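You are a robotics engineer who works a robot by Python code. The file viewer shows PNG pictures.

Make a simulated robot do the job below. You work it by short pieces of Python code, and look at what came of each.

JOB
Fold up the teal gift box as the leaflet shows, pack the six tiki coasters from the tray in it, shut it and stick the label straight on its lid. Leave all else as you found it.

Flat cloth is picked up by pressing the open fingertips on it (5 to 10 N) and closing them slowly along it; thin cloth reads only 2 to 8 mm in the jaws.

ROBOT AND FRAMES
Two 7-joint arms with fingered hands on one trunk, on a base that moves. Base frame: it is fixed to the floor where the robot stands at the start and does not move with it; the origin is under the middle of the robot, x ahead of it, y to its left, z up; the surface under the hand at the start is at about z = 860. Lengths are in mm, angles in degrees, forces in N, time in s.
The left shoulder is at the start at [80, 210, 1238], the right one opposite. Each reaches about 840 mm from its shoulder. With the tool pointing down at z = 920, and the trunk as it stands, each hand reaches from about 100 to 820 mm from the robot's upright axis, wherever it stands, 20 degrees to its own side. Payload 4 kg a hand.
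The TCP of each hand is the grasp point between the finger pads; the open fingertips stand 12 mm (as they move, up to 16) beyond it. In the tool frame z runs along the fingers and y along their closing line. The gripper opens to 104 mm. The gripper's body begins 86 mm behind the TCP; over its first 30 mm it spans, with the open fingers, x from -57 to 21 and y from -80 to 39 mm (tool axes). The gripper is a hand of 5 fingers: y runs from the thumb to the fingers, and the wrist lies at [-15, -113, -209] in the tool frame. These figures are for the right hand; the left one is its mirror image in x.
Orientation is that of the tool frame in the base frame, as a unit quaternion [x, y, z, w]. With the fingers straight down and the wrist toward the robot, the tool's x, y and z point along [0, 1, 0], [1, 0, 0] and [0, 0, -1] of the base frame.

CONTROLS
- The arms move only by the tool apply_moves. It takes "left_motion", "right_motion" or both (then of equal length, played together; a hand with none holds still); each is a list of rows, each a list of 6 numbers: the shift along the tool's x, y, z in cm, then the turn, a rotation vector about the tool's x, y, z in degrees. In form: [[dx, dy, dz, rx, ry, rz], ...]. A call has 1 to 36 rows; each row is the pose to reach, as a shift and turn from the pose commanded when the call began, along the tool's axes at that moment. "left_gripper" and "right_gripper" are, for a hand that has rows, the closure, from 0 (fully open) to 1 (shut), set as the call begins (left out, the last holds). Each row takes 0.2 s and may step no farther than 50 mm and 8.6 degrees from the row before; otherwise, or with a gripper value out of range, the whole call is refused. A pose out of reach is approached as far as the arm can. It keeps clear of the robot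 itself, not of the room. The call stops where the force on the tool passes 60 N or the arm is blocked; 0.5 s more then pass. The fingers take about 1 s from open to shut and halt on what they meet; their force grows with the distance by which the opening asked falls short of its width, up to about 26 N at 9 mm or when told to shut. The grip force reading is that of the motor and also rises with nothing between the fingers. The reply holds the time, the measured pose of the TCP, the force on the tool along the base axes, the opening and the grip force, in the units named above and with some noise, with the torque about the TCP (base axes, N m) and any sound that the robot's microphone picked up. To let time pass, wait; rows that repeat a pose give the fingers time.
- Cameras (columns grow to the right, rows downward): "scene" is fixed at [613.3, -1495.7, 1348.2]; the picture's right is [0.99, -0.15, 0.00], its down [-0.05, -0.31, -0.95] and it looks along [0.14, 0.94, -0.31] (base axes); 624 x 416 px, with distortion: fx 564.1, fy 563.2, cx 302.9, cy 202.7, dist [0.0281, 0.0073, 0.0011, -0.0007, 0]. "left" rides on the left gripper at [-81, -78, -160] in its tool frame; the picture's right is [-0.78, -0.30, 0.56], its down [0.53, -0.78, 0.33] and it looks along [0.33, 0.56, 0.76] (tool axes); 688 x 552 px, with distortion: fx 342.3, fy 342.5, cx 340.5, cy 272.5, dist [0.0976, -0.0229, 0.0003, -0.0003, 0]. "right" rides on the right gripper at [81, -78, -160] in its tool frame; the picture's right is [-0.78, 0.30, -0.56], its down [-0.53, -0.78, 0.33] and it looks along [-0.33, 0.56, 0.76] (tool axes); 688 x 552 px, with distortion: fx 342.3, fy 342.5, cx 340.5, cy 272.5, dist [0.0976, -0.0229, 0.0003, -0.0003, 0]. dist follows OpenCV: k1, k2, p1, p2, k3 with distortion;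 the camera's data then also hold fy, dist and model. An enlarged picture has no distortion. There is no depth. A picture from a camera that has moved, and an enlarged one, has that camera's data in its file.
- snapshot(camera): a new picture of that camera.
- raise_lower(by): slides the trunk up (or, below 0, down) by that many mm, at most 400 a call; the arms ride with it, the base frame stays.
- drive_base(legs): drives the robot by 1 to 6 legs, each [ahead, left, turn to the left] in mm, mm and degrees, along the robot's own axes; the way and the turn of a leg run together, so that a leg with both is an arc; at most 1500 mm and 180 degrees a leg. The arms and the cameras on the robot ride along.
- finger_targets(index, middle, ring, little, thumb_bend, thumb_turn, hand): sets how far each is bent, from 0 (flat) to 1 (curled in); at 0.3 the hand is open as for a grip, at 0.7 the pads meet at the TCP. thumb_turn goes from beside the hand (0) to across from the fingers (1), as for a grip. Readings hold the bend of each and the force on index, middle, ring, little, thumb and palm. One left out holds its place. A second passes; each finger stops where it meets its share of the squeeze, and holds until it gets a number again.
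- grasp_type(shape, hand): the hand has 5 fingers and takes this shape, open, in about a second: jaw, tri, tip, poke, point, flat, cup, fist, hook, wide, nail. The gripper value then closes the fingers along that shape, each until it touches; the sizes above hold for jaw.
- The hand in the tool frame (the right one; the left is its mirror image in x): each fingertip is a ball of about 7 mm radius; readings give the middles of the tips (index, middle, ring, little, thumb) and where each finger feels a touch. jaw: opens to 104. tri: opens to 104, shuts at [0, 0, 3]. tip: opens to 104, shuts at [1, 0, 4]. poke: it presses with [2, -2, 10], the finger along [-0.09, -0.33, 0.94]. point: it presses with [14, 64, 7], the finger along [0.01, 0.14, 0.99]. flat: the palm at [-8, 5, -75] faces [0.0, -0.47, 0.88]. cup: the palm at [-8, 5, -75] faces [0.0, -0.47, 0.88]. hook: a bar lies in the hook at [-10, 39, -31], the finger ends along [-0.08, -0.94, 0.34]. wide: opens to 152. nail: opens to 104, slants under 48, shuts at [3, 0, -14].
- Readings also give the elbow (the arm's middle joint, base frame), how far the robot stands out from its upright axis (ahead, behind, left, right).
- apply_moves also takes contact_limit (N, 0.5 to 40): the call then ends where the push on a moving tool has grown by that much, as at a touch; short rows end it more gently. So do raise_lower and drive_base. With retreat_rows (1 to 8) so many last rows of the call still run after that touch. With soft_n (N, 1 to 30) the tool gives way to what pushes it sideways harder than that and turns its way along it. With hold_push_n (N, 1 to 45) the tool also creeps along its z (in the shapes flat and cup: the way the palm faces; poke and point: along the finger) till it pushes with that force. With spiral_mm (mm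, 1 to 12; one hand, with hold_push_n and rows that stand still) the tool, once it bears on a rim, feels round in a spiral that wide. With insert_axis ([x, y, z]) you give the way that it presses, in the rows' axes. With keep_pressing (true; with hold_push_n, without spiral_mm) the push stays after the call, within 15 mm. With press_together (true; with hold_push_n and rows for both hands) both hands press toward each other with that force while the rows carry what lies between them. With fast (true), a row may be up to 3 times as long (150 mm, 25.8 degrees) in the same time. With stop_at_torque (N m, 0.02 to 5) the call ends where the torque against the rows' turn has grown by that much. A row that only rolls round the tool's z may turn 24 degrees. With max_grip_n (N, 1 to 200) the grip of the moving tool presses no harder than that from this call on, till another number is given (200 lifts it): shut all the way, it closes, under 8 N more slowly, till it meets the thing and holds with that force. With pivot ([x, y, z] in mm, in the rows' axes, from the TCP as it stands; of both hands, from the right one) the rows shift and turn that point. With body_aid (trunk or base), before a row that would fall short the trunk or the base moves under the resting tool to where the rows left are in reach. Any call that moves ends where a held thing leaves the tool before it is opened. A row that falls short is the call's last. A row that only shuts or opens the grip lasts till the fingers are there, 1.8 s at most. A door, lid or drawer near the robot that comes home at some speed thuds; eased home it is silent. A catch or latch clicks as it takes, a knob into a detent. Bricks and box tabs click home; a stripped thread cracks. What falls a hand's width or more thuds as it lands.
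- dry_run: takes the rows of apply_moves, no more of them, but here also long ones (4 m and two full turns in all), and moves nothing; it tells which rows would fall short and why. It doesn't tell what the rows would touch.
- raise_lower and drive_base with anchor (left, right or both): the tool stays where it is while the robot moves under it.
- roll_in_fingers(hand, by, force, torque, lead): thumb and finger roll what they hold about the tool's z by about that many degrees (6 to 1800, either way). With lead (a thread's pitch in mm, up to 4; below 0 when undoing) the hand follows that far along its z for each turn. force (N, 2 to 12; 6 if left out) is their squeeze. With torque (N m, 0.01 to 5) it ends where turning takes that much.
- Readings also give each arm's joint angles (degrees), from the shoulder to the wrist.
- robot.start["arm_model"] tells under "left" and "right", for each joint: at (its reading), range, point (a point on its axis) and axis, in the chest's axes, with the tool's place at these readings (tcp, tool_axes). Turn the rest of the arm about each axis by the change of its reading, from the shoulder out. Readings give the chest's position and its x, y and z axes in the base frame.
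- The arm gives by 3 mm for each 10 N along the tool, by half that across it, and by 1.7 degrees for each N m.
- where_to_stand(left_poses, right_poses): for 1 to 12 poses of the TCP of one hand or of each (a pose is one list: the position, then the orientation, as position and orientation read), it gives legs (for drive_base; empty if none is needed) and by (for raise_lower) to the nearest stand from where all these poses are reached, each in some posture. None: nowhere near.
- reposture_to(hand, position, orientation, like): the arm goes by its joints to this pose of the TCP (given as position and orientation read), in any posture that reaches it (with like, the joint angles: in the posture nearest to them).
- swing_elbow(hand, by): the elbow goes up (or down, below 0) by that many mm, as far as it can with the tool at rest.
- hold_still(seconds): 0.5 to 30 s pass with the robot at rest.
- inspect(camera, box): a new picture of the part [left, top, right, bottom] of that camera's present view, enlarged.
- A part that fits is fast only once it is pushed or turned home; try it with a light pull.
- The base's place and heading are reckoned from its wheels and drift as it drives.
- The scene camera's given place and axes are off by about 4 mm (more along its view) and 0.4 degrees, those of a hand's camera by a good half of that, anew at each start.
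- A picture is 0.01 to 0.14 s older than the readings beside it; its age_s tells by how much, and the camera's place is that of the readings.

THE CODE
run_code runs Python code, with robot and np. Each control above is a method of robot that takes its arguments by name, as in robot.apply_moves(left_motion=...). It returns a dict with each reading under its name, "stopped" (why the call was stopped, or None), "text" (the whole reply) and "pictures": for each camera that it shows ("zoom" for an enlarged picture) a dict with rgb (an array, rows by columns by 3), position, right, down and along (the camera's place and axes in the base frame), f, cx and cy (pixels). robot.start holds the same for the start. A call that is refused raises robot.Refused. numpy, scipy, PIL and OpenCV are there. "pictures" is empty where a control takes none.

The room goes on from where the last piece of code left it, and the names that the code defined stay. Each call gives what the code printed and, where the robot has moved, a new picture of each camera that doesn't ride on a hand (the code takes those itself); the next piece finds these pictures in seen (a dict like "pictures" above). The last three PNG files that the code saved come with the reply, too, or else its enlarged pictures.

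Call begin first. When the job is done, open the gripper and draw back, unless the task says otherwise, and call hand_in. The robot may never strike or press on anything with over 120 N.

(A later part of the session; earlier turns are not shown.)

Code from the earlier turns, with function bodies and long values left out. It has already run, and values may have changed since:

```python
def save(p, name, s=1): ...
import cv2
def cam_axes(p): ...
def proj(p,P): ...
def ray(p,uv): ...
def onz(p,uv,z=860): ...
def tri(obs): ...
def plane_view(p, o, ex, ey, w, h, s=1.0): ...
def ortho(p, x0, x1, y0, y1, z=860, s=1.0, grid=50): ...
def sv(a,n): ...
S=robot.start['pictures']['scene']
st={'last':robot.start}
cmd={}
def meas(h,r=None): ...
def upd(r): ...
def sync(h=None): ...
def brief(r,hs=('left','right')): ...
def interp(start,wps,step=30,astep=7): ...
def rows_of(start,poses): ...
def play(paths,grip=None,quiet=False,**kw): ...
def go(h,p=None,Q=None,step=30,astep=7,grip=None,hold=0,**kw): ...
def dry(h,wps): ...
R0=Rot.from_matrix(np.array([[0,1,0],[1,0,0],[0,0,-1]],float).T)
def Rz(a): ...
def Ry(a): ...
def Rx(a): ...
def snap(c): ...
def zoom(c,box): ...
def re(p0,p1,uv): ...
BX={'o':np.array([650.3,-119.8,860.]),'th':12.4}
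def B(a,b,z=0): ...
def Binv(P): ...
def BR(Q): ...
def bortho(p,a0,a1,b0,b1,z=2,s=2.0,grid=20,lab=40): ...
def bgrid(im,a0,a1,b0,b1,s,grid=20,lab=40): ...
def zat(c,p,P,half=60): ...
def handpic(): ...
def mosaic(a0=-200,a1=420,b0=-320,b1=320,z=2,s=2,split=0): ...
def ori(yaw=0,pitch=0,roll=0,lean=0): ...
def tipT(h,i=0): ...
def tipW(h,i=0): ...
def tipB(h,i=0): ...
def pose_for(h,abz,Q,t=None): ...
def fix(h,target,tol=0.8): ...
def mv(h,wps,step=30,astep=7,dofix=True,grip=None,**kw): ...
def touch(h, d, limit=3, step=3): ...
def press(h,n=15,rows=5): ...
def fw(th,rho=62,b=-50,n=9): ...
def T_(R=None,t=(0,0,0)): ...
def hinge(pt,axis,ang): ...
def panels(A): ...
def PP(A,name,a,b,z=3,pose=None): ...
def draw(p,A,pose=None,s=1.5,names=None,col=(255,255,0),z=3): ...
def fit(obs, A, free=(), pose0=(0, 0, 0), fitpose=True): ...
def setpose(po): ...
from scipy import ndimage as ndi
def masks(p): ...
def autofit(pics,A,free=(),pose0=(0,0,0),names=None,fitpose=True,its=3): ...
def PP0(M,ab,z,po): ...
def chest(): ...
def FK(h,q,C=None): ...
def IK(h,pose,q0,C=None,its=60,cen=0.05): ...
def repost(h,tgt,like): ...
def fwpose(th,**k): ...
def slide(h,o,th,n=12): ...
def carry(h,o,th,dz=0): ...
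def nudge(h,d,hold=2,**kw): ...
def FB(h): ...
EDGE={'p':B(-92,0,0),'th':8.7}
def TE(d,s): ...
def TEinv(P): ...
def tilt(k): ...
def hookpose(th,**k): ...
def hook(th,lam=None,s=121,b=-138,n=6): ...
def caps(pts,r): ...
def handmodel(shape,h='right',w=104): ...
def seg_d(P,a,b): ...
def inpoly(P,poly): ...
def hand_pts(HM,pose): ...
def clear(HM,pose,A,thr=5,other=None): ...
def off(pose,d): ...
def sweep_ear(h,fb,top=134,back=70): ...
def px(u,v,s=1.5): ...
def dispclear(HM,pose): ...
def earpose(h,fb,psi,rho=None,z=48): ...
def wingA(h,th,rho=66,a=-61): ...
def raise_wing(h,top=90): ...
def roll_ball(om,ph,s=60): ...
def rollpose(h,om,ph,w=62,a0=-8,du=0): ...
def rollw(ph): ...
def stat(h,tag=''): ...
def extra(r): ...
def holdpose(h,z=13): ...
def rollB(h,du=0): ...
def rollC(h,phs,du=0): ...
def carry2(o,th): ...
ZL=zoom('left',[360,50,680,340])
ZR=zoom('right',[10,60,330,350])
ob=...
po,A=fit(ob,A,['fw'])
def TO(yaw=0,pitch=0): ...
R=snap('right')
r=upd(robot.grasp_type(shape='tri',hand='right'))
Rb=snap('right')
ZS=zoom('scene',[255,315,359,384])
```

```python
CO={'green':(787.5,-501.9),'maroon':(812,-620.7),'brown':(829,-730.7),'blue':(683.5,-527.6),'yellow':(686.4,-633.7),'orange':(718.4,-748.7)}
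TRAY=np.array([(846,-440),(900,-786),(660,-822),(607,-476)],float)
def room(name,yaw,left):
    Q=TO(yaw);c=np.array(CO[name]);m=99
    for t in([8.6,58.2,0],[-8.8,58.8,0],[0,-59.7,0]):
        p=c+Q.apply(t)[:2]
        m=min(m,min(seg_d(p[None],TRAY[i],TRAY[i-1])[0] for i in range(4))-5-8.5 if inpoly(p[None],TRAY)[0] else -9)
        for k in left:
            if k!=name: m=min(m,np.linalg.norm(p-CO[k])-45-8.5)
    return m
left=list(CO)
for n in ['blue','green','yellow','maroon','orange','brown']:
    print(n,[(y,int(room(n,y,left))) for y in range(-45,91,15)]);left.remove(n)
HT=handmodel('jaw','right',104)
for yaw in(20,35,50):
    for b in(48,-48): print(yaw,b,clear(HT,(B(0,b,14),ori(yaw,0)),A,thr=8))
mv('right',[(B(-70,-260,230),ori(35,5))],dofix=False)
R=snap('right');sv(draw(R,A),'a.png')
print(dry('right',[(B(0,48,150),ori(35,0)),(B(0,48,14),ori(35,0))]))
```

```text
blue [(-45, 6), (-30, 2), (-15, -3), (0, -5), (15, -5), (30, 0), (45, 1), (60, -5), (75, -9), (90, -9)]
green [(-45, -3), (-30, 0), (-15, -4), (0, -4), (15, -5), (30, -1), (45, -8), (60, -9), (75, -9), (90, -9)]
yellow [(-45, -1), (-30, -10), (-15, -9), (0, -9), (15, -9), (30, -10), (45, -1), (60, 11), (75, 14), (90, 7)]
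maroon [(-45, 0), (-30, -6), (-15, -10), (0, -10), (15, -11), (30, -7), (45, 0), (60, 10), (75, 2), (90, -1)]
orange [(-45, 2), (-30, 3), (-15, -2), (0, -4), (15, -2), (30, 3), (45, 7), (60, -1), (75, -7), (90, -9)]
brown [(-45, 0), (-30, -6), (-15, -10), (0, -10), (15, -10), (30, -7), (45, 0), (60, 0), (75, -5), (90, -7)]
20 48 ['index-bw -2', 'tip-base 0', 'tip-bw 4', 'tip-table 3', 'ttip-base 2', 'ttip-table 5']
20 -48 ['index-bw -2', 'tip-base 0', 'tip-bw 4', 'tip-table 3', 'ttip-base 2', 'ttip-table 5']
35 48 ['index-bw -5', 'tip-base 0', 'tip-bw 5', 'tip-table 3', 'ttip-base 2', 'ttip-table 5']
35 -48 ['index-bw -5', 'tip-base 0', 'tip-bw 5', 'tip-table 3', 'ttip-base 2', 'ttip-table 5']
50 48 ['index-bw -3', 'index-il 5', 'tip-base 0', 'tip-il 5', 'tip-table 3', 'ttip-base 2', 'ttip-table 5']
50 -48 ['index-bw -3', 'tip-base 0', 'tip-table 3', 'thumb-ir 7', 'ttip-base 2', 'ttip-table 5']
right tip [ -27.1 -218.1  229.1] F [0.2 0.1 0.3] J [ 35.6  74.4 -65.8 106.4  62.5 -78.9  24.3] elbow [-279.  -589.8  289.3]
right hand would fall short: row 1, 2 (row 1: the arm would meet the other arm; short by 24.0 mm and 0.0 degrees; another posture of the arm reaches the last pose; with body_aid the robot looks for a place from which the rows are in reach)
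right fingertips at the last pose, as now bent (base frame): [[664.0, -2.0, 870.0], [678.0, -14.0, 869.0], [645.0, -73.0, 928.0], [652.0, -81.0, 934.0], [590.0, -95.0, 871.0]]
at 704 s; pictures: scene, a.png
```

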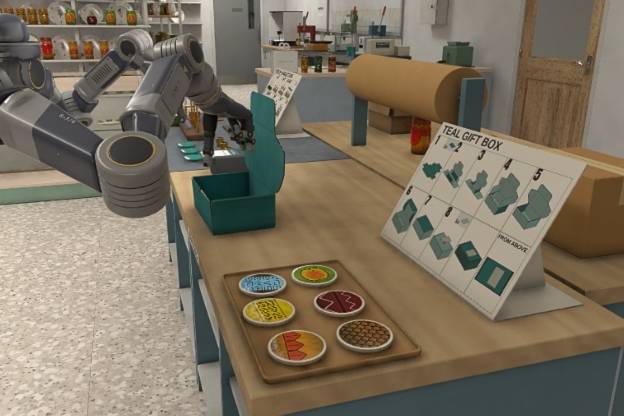

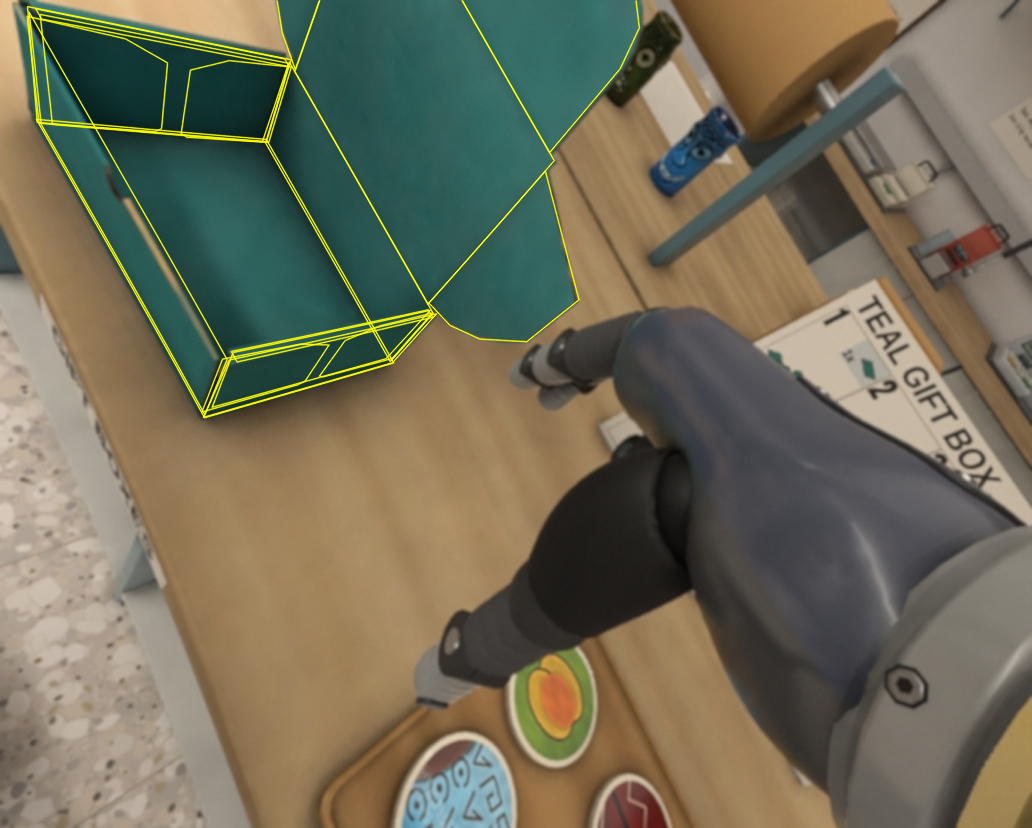

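```python
print(Binv(meas('left')[0]))
mv('left',[(B(-200,230,250),ori(-10,15))],dofix=False)
def room(name,yaw,left,w=101):
    Q=TO(yaw);c=np.array(CO[name]);m=99;y=w/2+7
    for t in([8.6,y-0.8,0],[-8.8,y,0],[0,-y-0.7,0]):
        p=c+Q.apply(t)[:2]
        m=min(m,min(seg_d(p[None],TRAY[i],TRAY[i-1])[0] for i in range(4))-5-8.5 if inpoly(p[None],TRAY)[0] else -9)
        for k in left:
            if k!=name: m=min(m,np.linalg.norm(p-CO[k])-45-8.5)
    return m
left=list(CO);PLAN=[]
while left:
    best=max((room(n,y,left)-0.02*abs(y-25),n,y) for n in left for y in range(-50,86,3))
    PLAN.append((best[1],best[2]));print(best[1],best[2],round(room(best[1],best[2],left),1));left.remove(best[1])
def trimodel(w):
    M=handmodel('jaw','right',w);k=w/104;y=7+52*k
    M['index']=np.array(caps([(7,27,-72),(8,28+24*k,-36),(8.6,14+43*k,-16)],8.5)+caps([(-10,27,-72),(-9,28+24*k,-36),(-9,14+43*k,-16)],8.5)+caps([(-27,24,-75),(-26,28,-38),(-25,3,-40),(-24,-9,-58)],8.5)+caps([(-44,15,-82),(-41,18,-48),(-39,-2,-48),(-37,-9,-63)],8.5))
    M['tip']=np.array(caps([(8.6,12+45*k,-12),(8.6,y,3)],8)+caps([(-8.8,12+45*k,-12),(-8.8,y,4)],8));return M
HT=trimodel(104)
for yaw in(25,35,45):
    for b in(48,-48): print(yaw,b,[c for c in clear(HT,(B(3,b,16),ori(yaw,0)),A,thr=12) if 'base' not in c and 'table' not in c])
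print(dry('right',[(B(0,48,150),ori(35,0)),(B(0,48,14),ori(35,0))]))
for n,y in PLAN: print(n,dry('right',[(np.r_[CO[n],960],TO(y)),(np.r_[CO[n],875],TO(y))]).split('\n')[0])
```

```text
[-70.7  28.9 242. ]
left tip [-173.8  219.   252. ] F [ 0.1  0.1 -0.1] J [  99.9   47.1  -34.7  117.7   78.7 -100.2  -17.1] elbow [-501.   229.8  162. ]
maroon 61 12.2
orange 40 10.7
blue -41 10.4
yellow 85 36.0
brown 52 5.7
green -38 3.3
25 48 ['index-bw 9', 'tip-bw 8']
25 -48 ['index-bw 9', 'tip-bw 8']
35 48 []
35 -48 []
45 48 ['index-ebl 10', 'index-il 7', 'tip-ebl 9', 'tip-il 6']
45 -48 ['thumb-ir 11']
every row is in reach
right fingertips at the last pose, as now bent (base frame): [[664.0, -2.0, 870.0], [678.0, -14.0, 869.0], [645.0, -73.0, 928.0], [652.0, -81.0, 934.0], [590.0, -95.0, 871.0]]
maroon every row is in reach
orange every row is in reach
blue every row is in reach
yellow every row is in reach
brown right hand would fall short: row 2 (row 2: joint 4 at its end (1 is at the shoulder); short by 53.0 mm and 0.0 degrees; the last pose is in reach with the trunk moved by -100.0 mm; with body_aid the robot looks for a place from which the rows are in reach)
green every row is in reach
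at 706 s; pictures: scene
```

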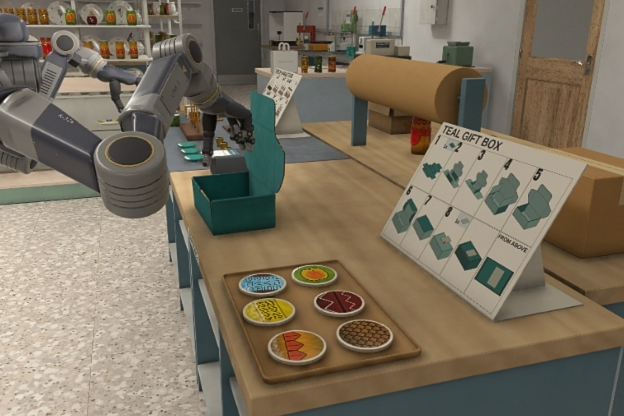

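```python
def fit_disc(p,c,z=871.5,show=None):
    s=4;im=plane_view(p,[c[0]+70,c[1]+70,z],[0,-1,0],[-1,0,0],140,140,s).copy()
    f=im.astype(float);wv=f.min(2)-0.6*(f.max(2)-f.min(2));wv=ndi.gaussian_filter(wv,2)
    cc=np.array([70.,70.])
    def score(x,R):
        t=np.linspace(0,2*np.pi,120,endpoint=False)
        g=lambda r:ndi.map_coordinates(wv,[(x[1]+r*np.sin(t))*s,(x[0]+r*np.cos(t))*s],order=1)
        return np.clip(g(R+1.2)-g(R-1.2),-10,50).mean()
    best=max((score((70+dx,70+dy),R_),dx,dy,R_) for dx in np.arange(-10,10.1,1) for dy in np.arange(-10,10.1,1) for R_ in(40.5,))
    best=max((score((70+dx,70+dy),R_),dx,dy,R_) for dx in best[1]+np.arange(-1,1.1,.25) for dy in best[2]+np.arange(-1,1.1,.25) for R_ in(39.5,40,40.5,41,41.5))
    _,dx,dy,R_=best
    cv2.circle(im,(int((70+dx)*s),int((70+dy)*s)),int(R_*s),(255,0,0),1)
    if show: sv(im,show)
    print('disc score %.0f shift'%best[0],(-dy,-dx),'R',R_)
    return np.array([c[0]-dy,c[1]-dx])
def hover(n,y):
    Q=TO(y)
    mv('right',[(np.r_[CO[n],1010],Q),(np.r_[CO[n],925],Q)],grip=0.02,step=35)
    R=snap('right');c=fit_disc(R,CO[n],show='b.png');save(R,'a.png');CO[n]=tuple(c);return c,Q
def lower(c,Q):
    mv('right',[(np.r_[c,888],Q)],step=15)
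    r=touch('right',[0,0,-18],2.5,step=2);print('TCP z',meas('right')[0][2],[round(tipW('right',i)[2],1) for i in(0,1,4)])
mv('right',[(B(-60,-330,200),ori(45,0))],dofix=False)
c,Q=hover('maroon',61)
lower(c,Q)
save(snap('right'),'a.png');save(zat('scene',S,np.r_[c,875],52),'c.png',1.5)
```

```text
right tip [ -24.3 -282.2  195.6] F [ 0.1 -0.5 -0.4] J [ 44.4  71.5 -65.8  98.3  74.6 -78.4  -2. ] elbow [-314.7 -618.6  275.1]
right tip [  81.5 -492.    63.2] F [ 1. -0.  0.] J [ 37.1  71.1 -58.5  30.7  89.8 -77.8 -76.7] elbow [-285.8 -589.2  269.1]
disc score 45 shift (np.float64(-4.75), np.float64(-0.0)) R 40.5
right tip [  75.  -491.6   26.1] F [ 0.6 -0.  -0.7] J [ 36.8  67.5 -58.1  29.6  88.5 -75.3 -79.5] elbow [-293.9 -585.3  254.6]
R p [ 807.3 -619.   876.3] cmd-p [0. 0. 0.] dR 0.0 F [-0.4 -0.2  0.4] w 100.4 ff [0.  0.5 0.  0.  0.1 0.1]
STOPPED: stopped in row 8 (right hand): the force on the tool changed by as much as was asked; the commanded pose now lies on the row's line, as far along as the tool got
  >> right joints allow a turn about the tool's z of: [170.0, -10.0] | stopped in row 8 (right hand): the force on the tool changed by as much as was asked; the commanded pose now lies on the row's line, as far along as the tool got
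right touch tip [  75.5 -490.5   14.2]
TCP z 876.3 [np.float64(874.2), np.float64(872.4), np.float64(873.3)]
at 715 s; pictures: scene, b.png, a.png, c.png
```

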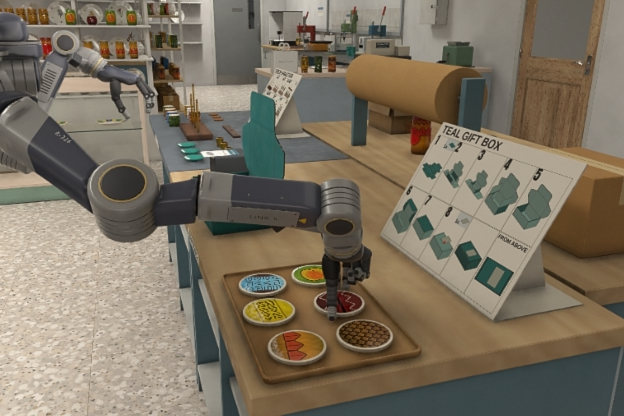

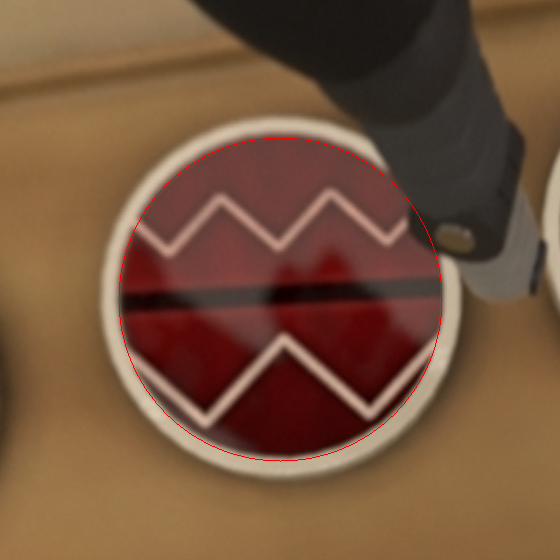

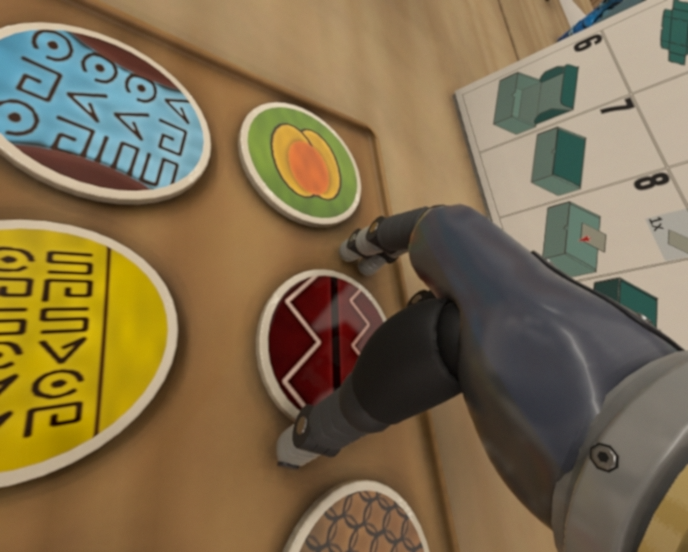

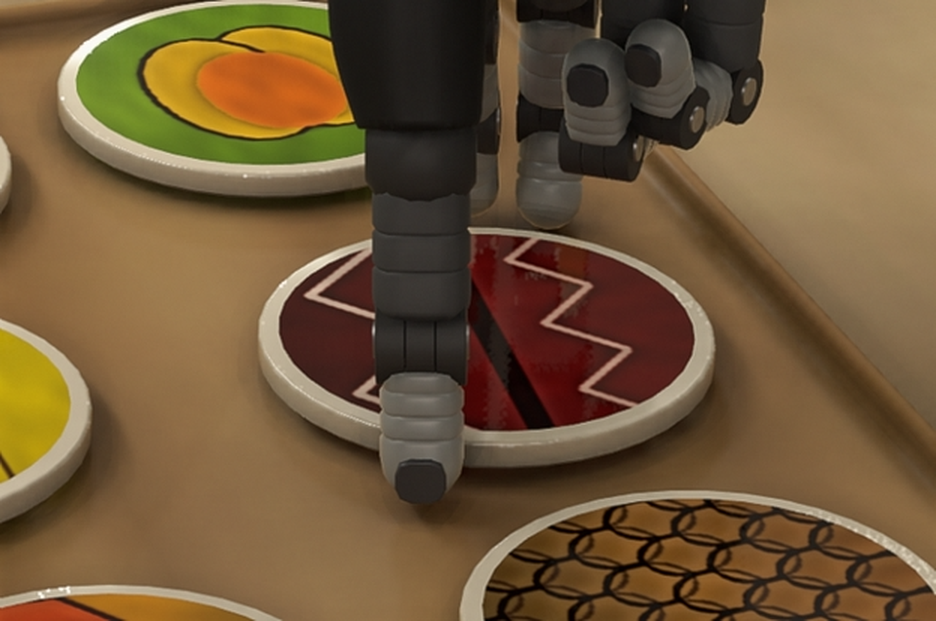

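```python
def grab(n_=12):
    r=upd(robot.apply_moves(right_motion=[[0]*6]*3,hold_push_n=4));sync('right')
    r=upd(robot.apply_moves(right_motion=[[0]*6]*6,hold_push_n=4,right_gripper=1.0,max_grip_n=n_));sync('right')
    print('w',r['right_gripper_width'],r['right_finger forces'],'F',r['right_ft_force'],[round(float(tipW('right',i)[2]),1) for i in(0,1,4)],extra(r))
    r=nudge('right',[0,0,25],step=4,hold=3)
    print('lifted w',r['right_gripper_width'],r['right_finger forces'],'F',r['right_ft_force'],r['stopped'],extra(r))
grab()
save(snap('right'),'a.png');save(zat('scene',S,np.r_[c,890],52),'c.png',1.5)
```

```text
w 83.0 [0.5, 4.5, 0.0, 0.0, 0.8, 0.0] F [-0.2, 2.2, 4.3] [874.6, 874.9, 875.0] []
lifted w 82.9 [6.2, 5.4, 0.1, 0.0, 11.7, 0.0] F [-0.1, 0.0, -0.8] None []
at 719 s; pictures: scene, a.png, c.png
```

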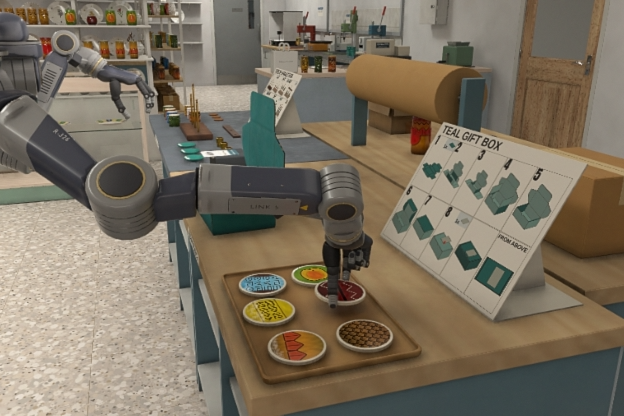

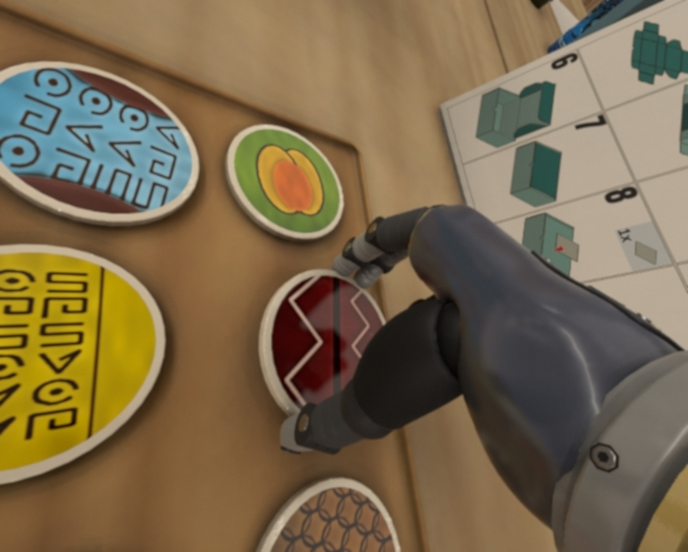

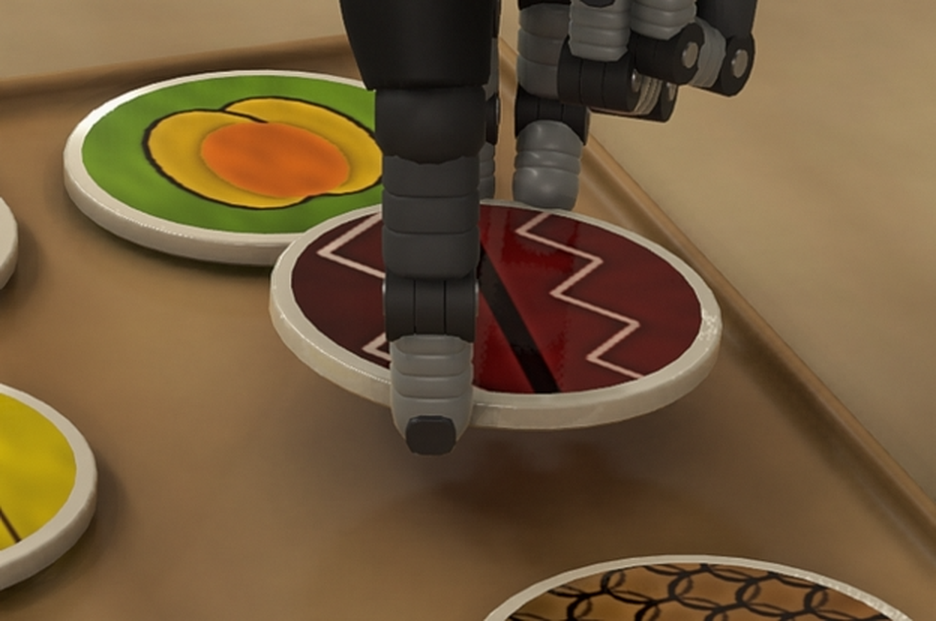

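```python
Za=zat('scene',S,np.r_[c,890],52);Ra=snap('right')
r=upd(robot.hold_still(seconds=4));print(r['right_gripper_width'],r['right_finger forces'],r['right_ft_force'],r['right_fingertips'])
Zb=zat('scene',S,np.r_[c,890],52)
sv(np.hstack([Za['rgb'],Zb['rgb']]),'c.png')
print([l for l in r['text'].split('\n') if 'touch' in l])
```

```text
82.9 [6.3, 5.3, 0.0, 0.0, 11.7, 0.1] [0.0, 0.7, -0.1] [[8.7, 44.1, 4.6], [-7.8, 46.0, 5.0], [-24.2, -4.2, -65.8], [-37.7, -5.6, -70.8], [-0.1, -52.7, 3.5]]
['right_touch: [[7.0, 39.7, 3.8], [-8.4, 42.4, 5.5], -, -, [0.5, -47.8, 2.9]]']
at 723 s; pictures: scene, c.png
```

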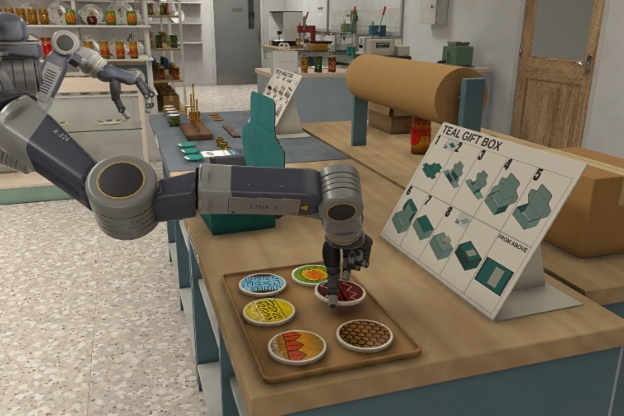

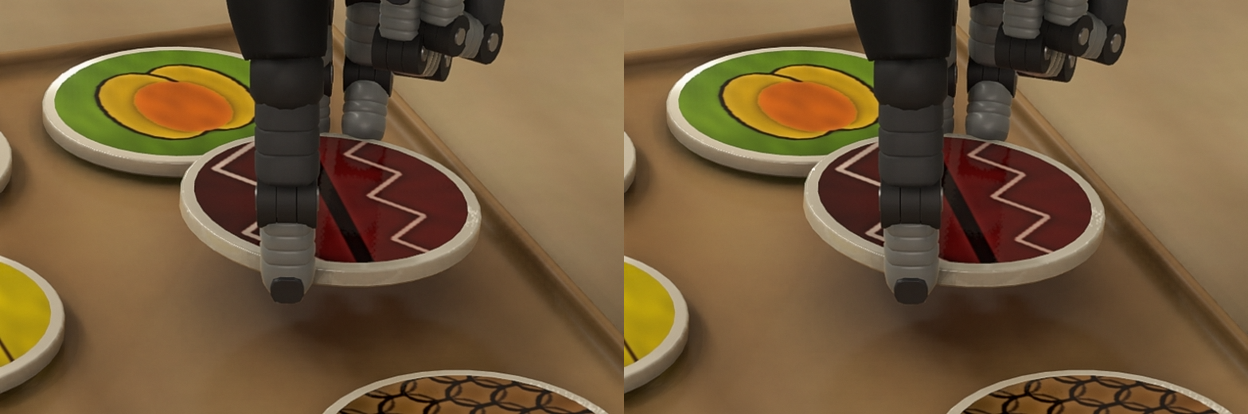

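```python
print(stat('right')); print(stat('left'))
print(BX, A)
```

```text
 tip [  69.2 -500.4   33.7] thumb [  24.7 -586.7   34.6] w 82.9 [ 6.3  5.3  0.   0.  11.7  0.1] [ 0.1  0.7 -0.1] []
None
 tip [-173.3  218.2  252.8] thumb [-225.1  235.4  239.2] w 38.7 [0.1 0.1 0.  0.1 0.  0. ] [-0.4 -0.4 -0.3] []
None
{'o': array([639.8, -98.8, 860. ]), 'th': np.float64(12.340412331006517)} {'fw': np.float64(88.95803276003541), 'bw': np.float64(90.2407018405765), 'lid': np.float64(-2.465909531784573), 'ebr': 91, 'efr': 90, 'ebl': 91, 'efl': 90, 'sr': 90, 'pr': 90, 'ir': 90, 'sl': 90, 'pl': 90, 'il': 90}
at 723 s; pictures: none, as the robot has not moved
```

```python
def held():
    r=st['last'];return round(r['right_gripper_width'],1),np.round(r['right_finger forces'],1).tolist()
QP=ori(35,0)
def carry(b,a=3):
    p,Q=cmd['right']
    up=np.r_[p[:2],1020]
    ok=mv('right',[(up,Q)],step=12,dofix=False);print(held())
    if not ok: return False
    tgt=B(a,b,160)-QP.apply([-4,-3,0])
    ok=mv('right',[(tgt,QP)],step=18,astep=3);print(held())
    return ok
p,Q=cmd['right']
print(dry('right',[(np.r_[p[:2],1020],Q),(B(3,-48,160),QP),(B(3,-48,20),QP)]))
carry(-48)
R=snap('right');save(R,'a.png')
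print(st['last']['text'])
```

```text
every row is in reach
right fingertips at the last pose, as now bent (base frame): [[674.0, -107.0, 870.0], [688.0, -117.0, 870.0], [667.0, -164.0, 941.0], [675.0, -174.0, 946.0], [615.0, -184.0, 872.0]]
right tip [  70.3 -501.6  151.9] F [-0.6  0.3 -0.4] J [ 39.5  77.4 -55.   38.9  88.7 -85.9 -66.9] elbow [-290.  -607.5  300.9]
(82.2, [6.1, 5.6, 0.0, 0.1, 12.2, 0.0])
right tip [ 25.9 -17.8 156.3] F [-0.2  0.8 -0.4] J [ -8.   77.2 -69.9  62.9  51.2 -68.6  29.4] elbow [-197.4 -392.9  307. ]
(72.0, [0.4, 9.3, 0.2, 0.0, 9.1, 0.0])
time_s: 733.4
left_position: [397.3, 86.5, 1108.6]
left_orientation: [0.687, 0.715, 0.093, 0.091]
left_ft_force: [0.3, 0.9, 0.6]
left_ft_torque: [0.04, -0.01, 0.01]
left_gripper_width: 38.7
left_grasp_force: 0.0
left_shape: jaw
left_bend: [0.54, 0.55, 0.55, 0.55, 0.55, 1.0]
left_finger forces: [0.0, 0.0, 0.0, 0.0, 0.0, 0.0]
left_fingertips: [[-6.4, 27.4, 3.8], [10.9, 26.5, 4.5], [27.9, 27.2, 0.4], [43.2, 29.2, -12.2], [1.5, -28.2, 3.0]]
left_joint angles: [99.9, 47.0, -34.7, 117.9, 78.6, -100.2, -17.1]
left_elbow: [99.9, 17.8, 1020.0]
right_position: [652.6, -140.3, 1020.2]
right_orientation: [0.361, 0.932, -0.001, 0.002]
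right_ft_force: [-0.4, 0.7, -0.4]
right_ft_torque: [-0.03, -0.01, 0.0]
right_gripper_width: 72.0
right_grasp_force: 12.0
right_shape: tri
right_bend: [0.5, 0.39, 1.0, 1.0, 0.41, 0.99]
right_finger forces: [0.4, 9.3, 0.2, 0.0, 9.1, 0.0]
right_fingertips: [[7.9, 32.9, 3.9], [-9.1, 47.4, 4.2], [-24.2, -4.2, -65.8], [-37.7, -5.6, -70.8], [0.8, -45.9, 3.2]]
right_touch: [[3.1, 35.5, 10.2], [-8.7, 46.6, 11.8], -, -, [0.3, -42.1, 3.8]]
right_joint angles: [-8.0, 77.2, -69.9, 62.9, 51.2, -68.6, 29.4]
right_elbow: [531.0, -524.8, 1167.0]
right joints allow a turn about the tool's z of: [80.0, -70.0]
trunk travel left (down, up): [-613.0, 227.0]
robot x, y, heading: [136.1, -395.3, 9.2]
stands out: [621.0, 270.0, 513.0, 281.0]
chest position: [135.9, -394.2, 1238.0]
chest axes: [[0.9877, 0.1565, -0.0023], [-0.1565, 0.9877, -0.0016], [0.002, 0.0019, 1.0]]
at 733 s; pictures: scene, a.png
```

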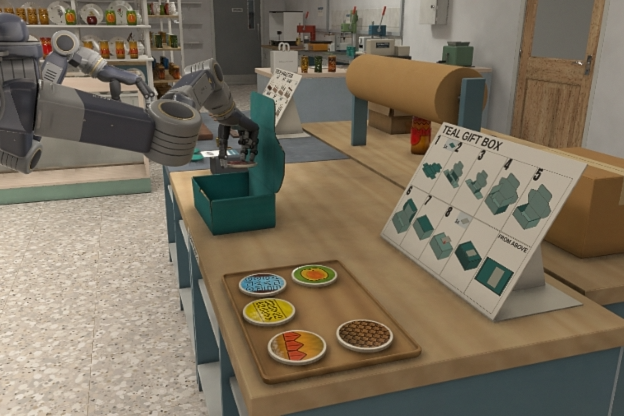

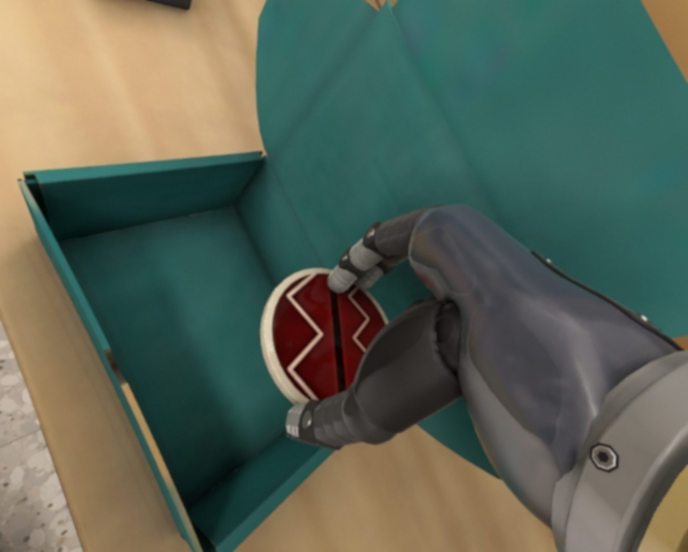

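```python
p,Q=cmd['right']
t=p+np.array([0,0,-120.])
pa=[(p+np.array([0,0,-d]),Q) for d in [6,18,36,56,76,94,108,117,122,125]]
r=play({'right':pa},quiet=True);print(held(),r['stopped'],extra(r),r['right_touch'] if 'right_touch' in r else None)
r=touch('right',[0,0,-22],2.0,step=3);print(held(),r['stopped'],extra(r),r['right_ft_force'],Binv(meas('right')[0]))
R=snap('right');save(R,'a.png')
```

```text
(74.0, [0.6, 9.0, 0.0, 0.0, 8.8, 0.0]) None [] [[3.3, 36.5, 12.1], [-7.4, 46.7, 11.8], None, None, [0.5, -42.1, 4.5]]
R p [ 653.3 -137.6  884. ] cmd-p [0. 0. 0.] dR 0.0 F [ 0.6 -0.8 -0.5] w 35.6 ff [0.  0.  0.  0.  0.1 0.1]
STOPPED: stopped in row 6 (right hand): the force on the tool changed by as much as was asked; the commanded pose now lies on the row's line, as far along as the tool got
  >> right joints allow a turn about the tool's z of: [80.0, -60.0] | stopped in row 6 (right hand): the force on the tool changed by as much as was asked; the commanded pose now lies on the row's line, as far along as the tool got
right touch tip [ 16.  -23.8  21.4]
(35.6, [0.0, 0.0, 0.0, 0.0, 0.1, 0.1]) stopped in row 6 (right hand): the force on the tool changed by as much as was asked; the commanded pose now lies on the row's line, as far along as the tool got ["stopped in row 6 (right hand): the force on the tool changed by as much as was asked; the commanded pose now lies on the row's line, as far along as the tool got"] [0.6, -0.8, -0.5] [  4.8 -40.8  24. ]
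at 738 s; pictures: scene, a.png
```

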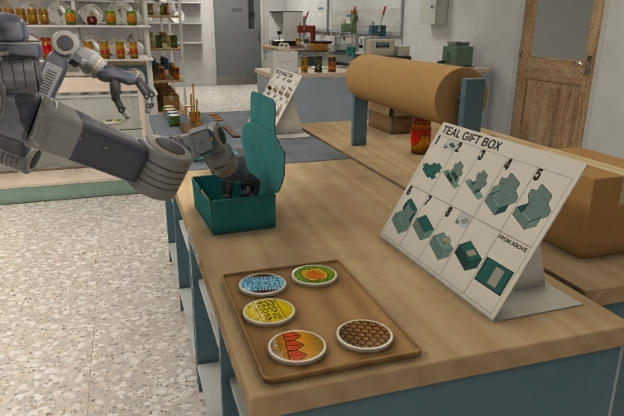

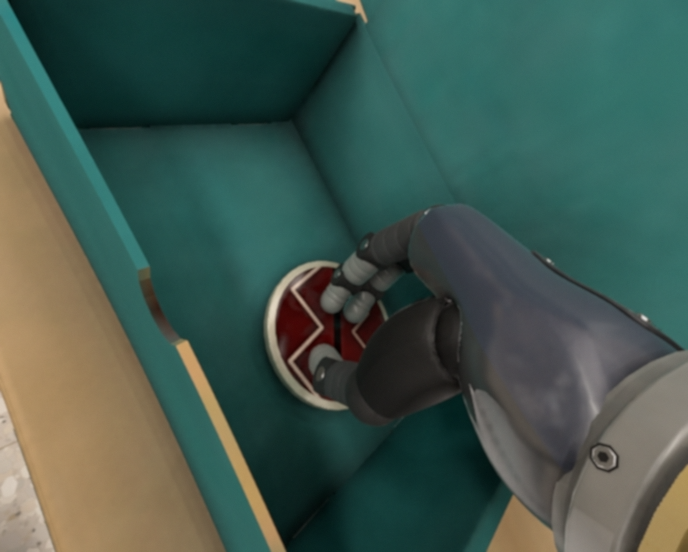

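```python
sync('right')
p,Q=cmd['right']
mv('right',[(p+np.array([0,0,30.]),Q),(B(-15,-20,150),Q)],step=25)
r=upd(robot.apply_moves(right_motion=[[0]*6]*2,right_gripper=0.02,max_grip_n=200))
R=snap('right');save(R,'a.png')
print(TRAY,CO,PLAN)
zz=zoom('scene',[210,240,430,390]);save(zz,'c.png')
```

```text
right tip [-18.1 -10.7 145.6] F [0.7 0.1 0.2] J [-10.9  75.3 -69.9  63.7  47.8 -68.7  33.1] elbow [-202.3 -375.6  297.2]
[[ 846. -440.]
 [ 900. -786.]
 [ 660. -822.]
 [ 607. -476.]] {'green': (787.5, -501.9), 'maroon': (np.float64(807.25), np.float64(-620.7)), 'brown': (829, -730.7), 'blue': (683.5, -527.6), 'yellow': (686.4, -633.7), 'orange': (718.4, -748.7)} [('maroon', 61), ('orange', 40), ('blue', -41), ('yellow', 85), ('brown', 52), ('green', -38)]
at 748 s; pictures: scene, a.png, c.png
```

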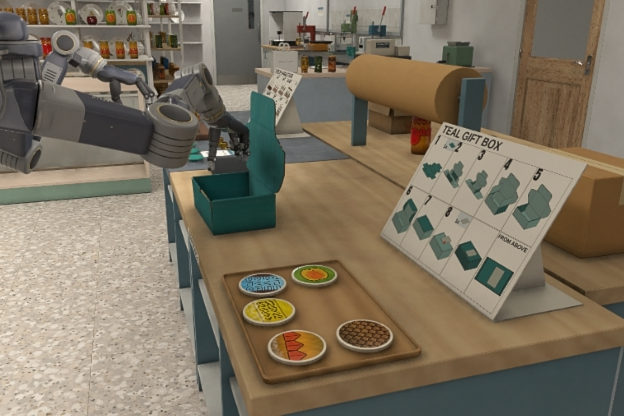

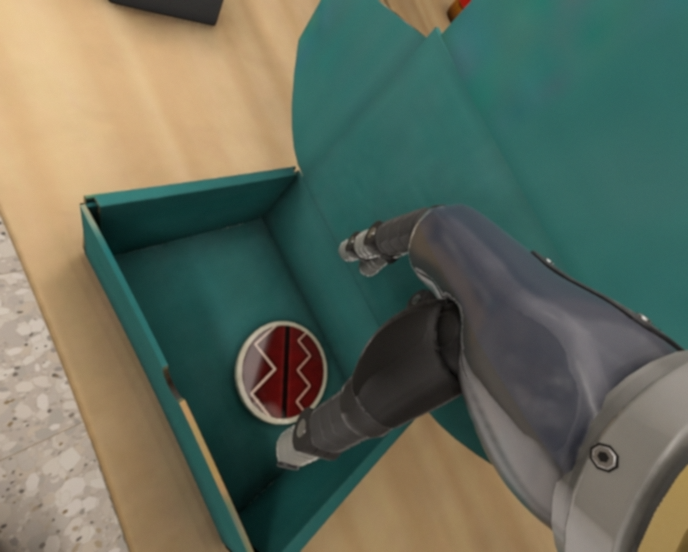

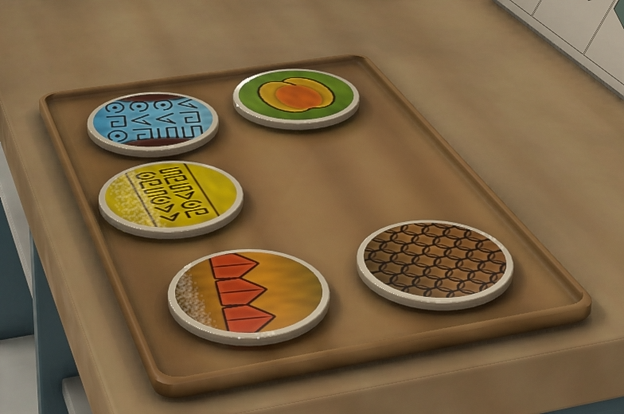

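```python
cm=fit_disc(R,B(7,-45)[:2],z=868.5,show='c.png');print(Binv(np.r_[cm,868]))
for y in range(20,70,5): print(y,round(room('orange',y,['green','brown','blue','yellow']),1),end='; ')
print()
c,Q=hover('orange',40)
print(c)
```

```text
disc score 44 shift (np.float64(8.5), np.float64(8.0)) R 40.5
[ 17. -39.   8.]
20 0.6; 25 2.6; 30 4.9; 35 7.6; 40 10.7; 45 9.1; 50 5.6; 55 2.6; 60 -0.2; 65 -2.5; 
right tip [ -22.2 -609.4   59.6] F [-0.1 -0.6  0.1] J [ 69.5  61.5 -64.2  62.8  83.3 -76.4 -57.6] elbow [-434.2 -650.4  228. ]
disc score 47 shift (np.float64(-0.75), np.float64(1.5)) R 41
[ 717.6 -747.2]
at 754 s; pictures: scene, c.png, b.png, a.png
```

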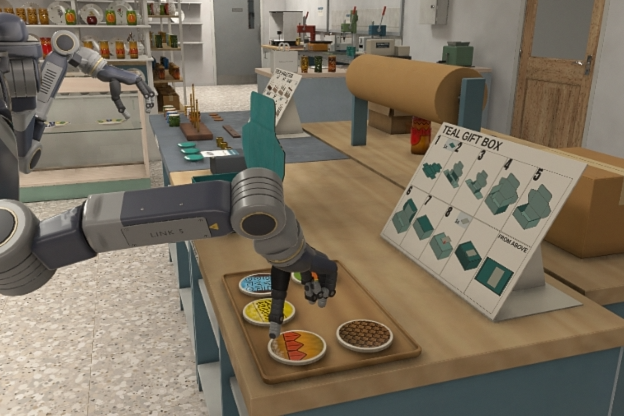

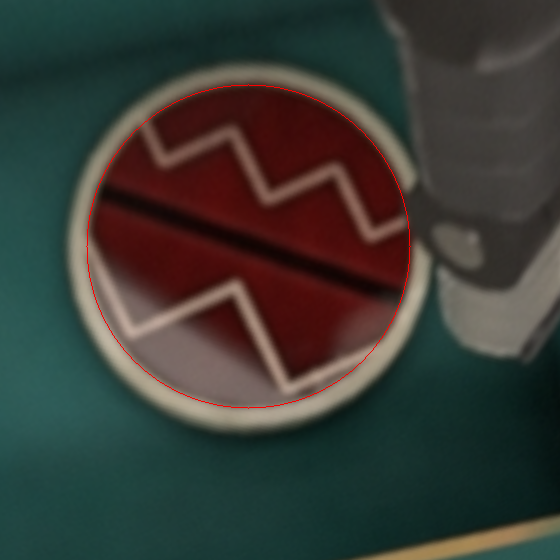

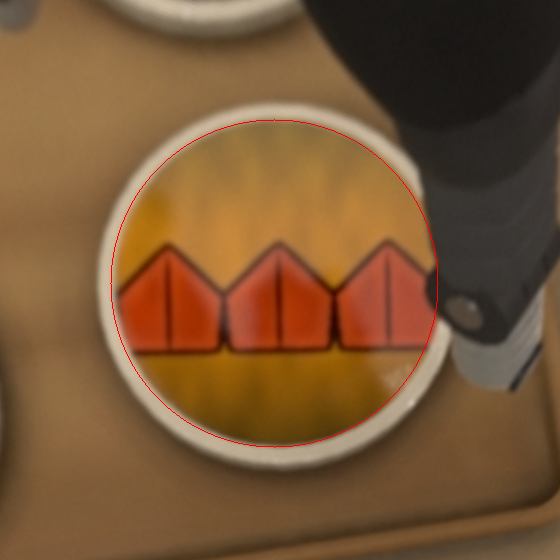

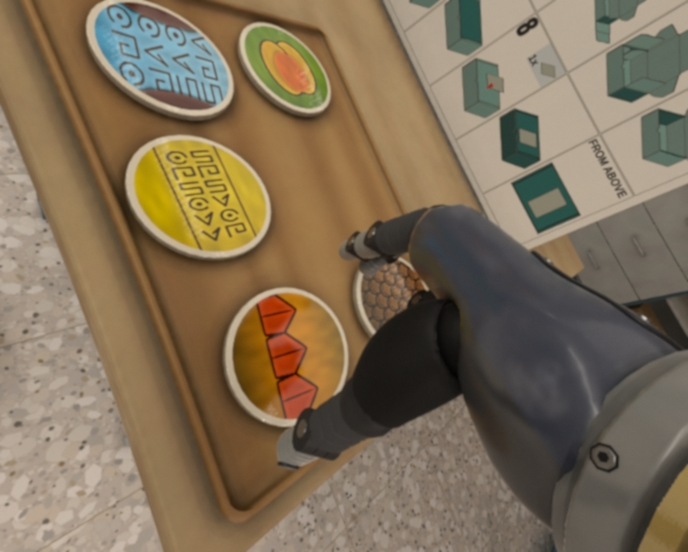

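```python
R=snap('right')
CO['yellow']=tuple(fit_disc(R,CO['yellow']));CO['blue']=tuple(fit_disc(R,CO['blue']));CO['green']=tuple(fit_disc(R,CO['green']));print(CO)
def tch():
    r=st['last'];return [None if t is None else np.round(t,1).tolist() for t in r.get('right_touch',[])]
def grab2(n_=10,lift=18):
    r=upd(robot.apply_moves(right_motion=[[0]*6]*3,hold_push_n=5));sync('right')
    r=upd(robot.apply_moves(right_motion=[[0]*6]*4,hold_push_n=5,right_gripper=1.0,max_grip_n=n_));sync('right')
    z0=meas('right')[0][2]
    print('shut',held(),'F',r['right_ft_force'],'z',z0,[round(float(tipW('right',i)[2]),1) for i in(0,1,4)],tch(),extra(r))
    r=nudge('right',[0,0,lift],step=5,hold=1)
    print('lifted',held(),'F',r['right_ft_force'],r['stopped'],tch(),extra(r))
    return z0
lower(c,Q)
z0=grab2()
print(st['last']['right_fingertips'])
```

```text
disc score 50 shift (np.float64(-2.75), np.float64(1.0)) R 41
disc score 46 shift (np.float64(-1.25), np.float64(3.0)) R 40.5
disc score 49 shift (np.float64(-0.75), np.float64(2.5)) R 41
{'green': (np.float64(786.75), np.float64(-499.4)), 'maroon': (np.float64(807.25), np.float64(-620.7)), 'brown': (829, -730.7), 'blue': (np.float64(682.25), np.float64(-524.6)), 'yellow': (np.float64(683.65), np.float64(-632.7)), 'orange': (np.float64(717.65), np.float64(-747.2))}
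right tip [ -19.2 -609.6   24.7] F [-0.7  0.8  0. ] J [ 68.9  57.8 -64.4  60.4  81.6 -73.2 -60.9] elbow [-433.  -641.2  211.5]
R p [ 717.4 -746.4  877. ] cmd-p [0. 0. 0.] dR 0.0 F [ 0.1  0.7 -0.1] w 96.8 ff [0.1 0.1 0.  0.  0.1 0.1]
STOPPED: stopped in row 8 (right hand): the force on the tool changed by as much as was asked; the commanded pose now lies on the row's line, as far along as the tool got
  >> right joints allow a turn about the tool's z of: [200.0, -60.0] | stopped in row 8 (right hand): the force on the tool changed by as much as was asked; the commanded pose now lies on the row's line, as far along as the tool got
right touch tip [ -20.4 -607.7   13.4]
TCP z 877.0 [np.float64(873.4), np.float64(873.1), np.float64(875.6)]
shut (88.0, [0.1, 4.5, 0.0, 0.1, 0.6, 0.1]) F [0.8, 1.8, 5.1] z 875.0 [871.1, 872.7, 871.1] [None, [-9.9, 52.2, 10.9], None, None, [-0.5, -53.8, 9.8]] []
lifted (88.9, [2.7, 5.1, 0.0, 0.1, 7.9, 0.1]) F [0.0, 0.0, -0.8] None [[5.7, 43.4, 5.7], [-8.1, 43.9, 4.6], None, None, [1.4, -44.9, 3.9]] []
[[8.9, 48.5, 4.0], [-8.3, 48.5, 4.4], [-24.3, -7.5, -63.6], [-35.7, -7.4, -68.3], [0.6, -49.9, 4.2]]
at 762 s; pictures: scene
```

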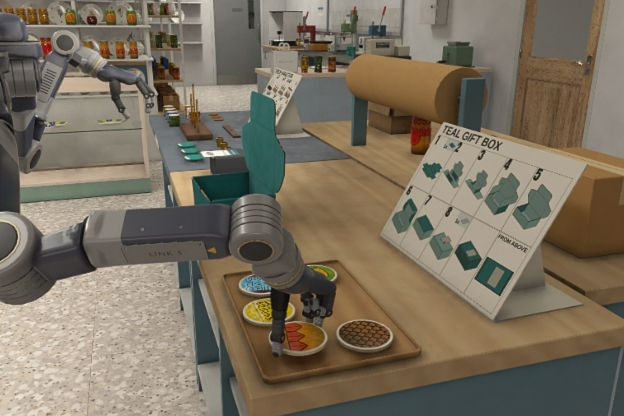

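```python
def pedestal(z0,sgn,ped='yellow',d=29,Q=None):
    p,Q0=cmd['right'];Q=Q0 if Q is None else Q
    P=np.array(CO[ped])+Q.apply([sgn*d,0,0])[:2]
    mv('right',[(np.r_[P,p[2]],Q)],step=16,astep=4,dofix=False);print(held(),tch())
    r=touch('right',[0,0,-14],2.0,step=2);print(held(),tch(),'z',meas('right')[0][2],extra(r))
    return P
P=pedestal(z0,-1)
R=snap('right');save(R,'a.png')
```

```text
right tip [ -20.3 -516.6   25.9] F [ 0.4  0.1 -1.1] J [ 68.1  51.6 -68.5  76.9  72.5 -70.2 -44.4] elbow [-434.1 -617.8  185.4]
(87.8, [2.8, 5.6, 0.1, 0.0, 8.5, 0.1]) [[6.6, 44.5, 5.0], [-7.7, 45.1, 6.1], None, None, [-0.3, -44.2, 3.4]]
R p [ 706.7 -653.2  885. ] cmd-p [0. 0. 0.] dR 0.0 F [ 0.3 -0.2 -0.6] w 87.7 ff [2.8 5.8 0.  0.  8.6 0.1]
STOPPED: stopped in row 5 (right hand): the force on the tool changed by as much as was asked; the commanded pose now lies on the row's line, as far along as the tool got
  >> right joints allow a turn about the tool's z of: [140.0, -120.0] | stopped in row 5 (right hand): the force on the tool changed by as much as was asked; the commanded pose now lies on the row's line, as far along as the tool got
right touch tip [ -19.4 -520.    21.2]
(87.7, [2.8, 5.8, 0.0, 0.0, 8.6, 0.1]) [[6.7, 43.6, 4.7], [-8.3, 44.6, 5.3], None, None, [0.1, -44.3, 3.1]] z 885.0 ["stopped in row 5 (right hand): the force on the tool changed by as much as was asked; the commanded pose now lies on the row's line, as far along as the tool got"]
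at 766 s; pictures: scene, a.png
```

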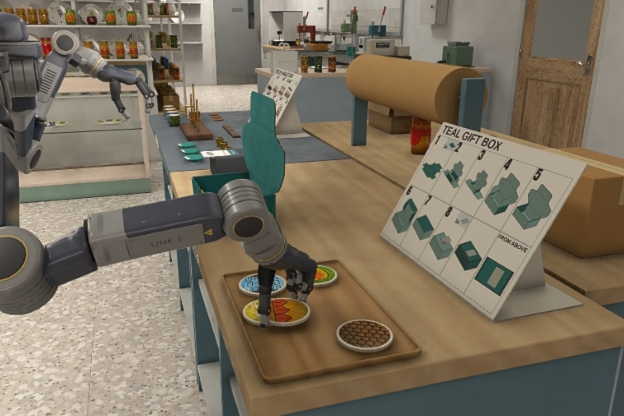

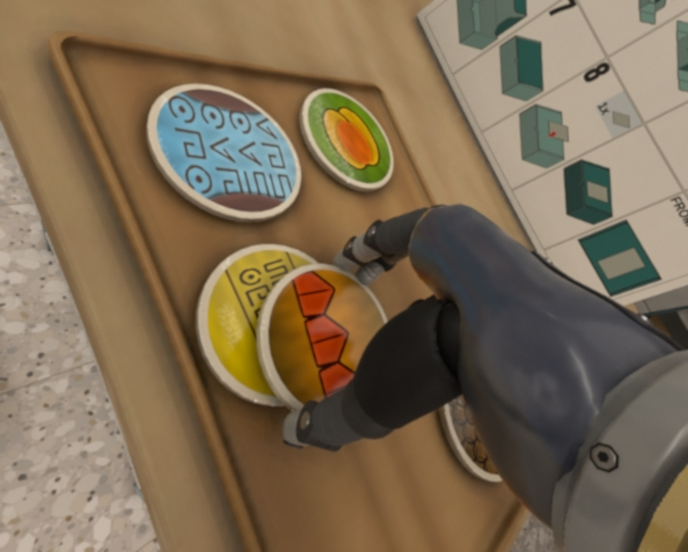

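```python
def regrip(z=878.5,n_=12):
    r=upd(robot.apply_moves(right_motion=[[0]*6]*4,right_gripper=0.02,max_grip_n=200));print('open',held(),extra(r))
    p,Q=cmd['right']
    r=touch('right',[0,0,z-meas('right')[0][2]],2.5,step=2);print('z',meas('right')[0][2],held())
    r=upd(robot.apply_moves(right_motion=[[0]*6]*7,right_gripper=1.0,max_grip_n=n_))
    print('shut',held(),tch(),r['right_ft_force'],extra(r))
    r=nudge('right',[0,0,18],step=5,hold=2)
    print('lifted',held(),tch(),r['right_ft_force'],r['stopped'],extra(r));print(r['right_fingertips'])
regrip()
R=snap('right');save(R,'a.png')
```

```text
open (101.5, [0.0, 0.0, 0.0, 0.0, 0.1, 0.0]) []
right touch tip [ -15.1 -516.    14. ]
z 878.3 (101.5, [0.0, 0.0, 0.1, 0.1, 0.1, 0.0])
shut (90.5, [3.0, 7.2, 0.0, 0.0, 9.8, 0.1]) [[6.8, 44.4, -2.2], [-8.7, 44.8, 3.3], None, None, [-0.3, -44.8, -0.7]] [-0.1, -0.2, 0.1] []
lifted (91.8, [2.9, 6.6, 0.0, 0.0, 9.7, 0.0]) [[7.4, 44.6, -1.3], [-8.2, 44.1, 3.6], None, None, [-0.9, -44.4, -1.2]] [0.3, -0.2, -1.2] None []
[[8.5, 50.5, 4.5], [-9.1, 49.0, 4.0], [-24.5, -3.8, -65.7], [-36.7, -6.3, -70.5], [-0.1, -50.6, 4.0]]
at 773 s; pictures: scene, a.png
```

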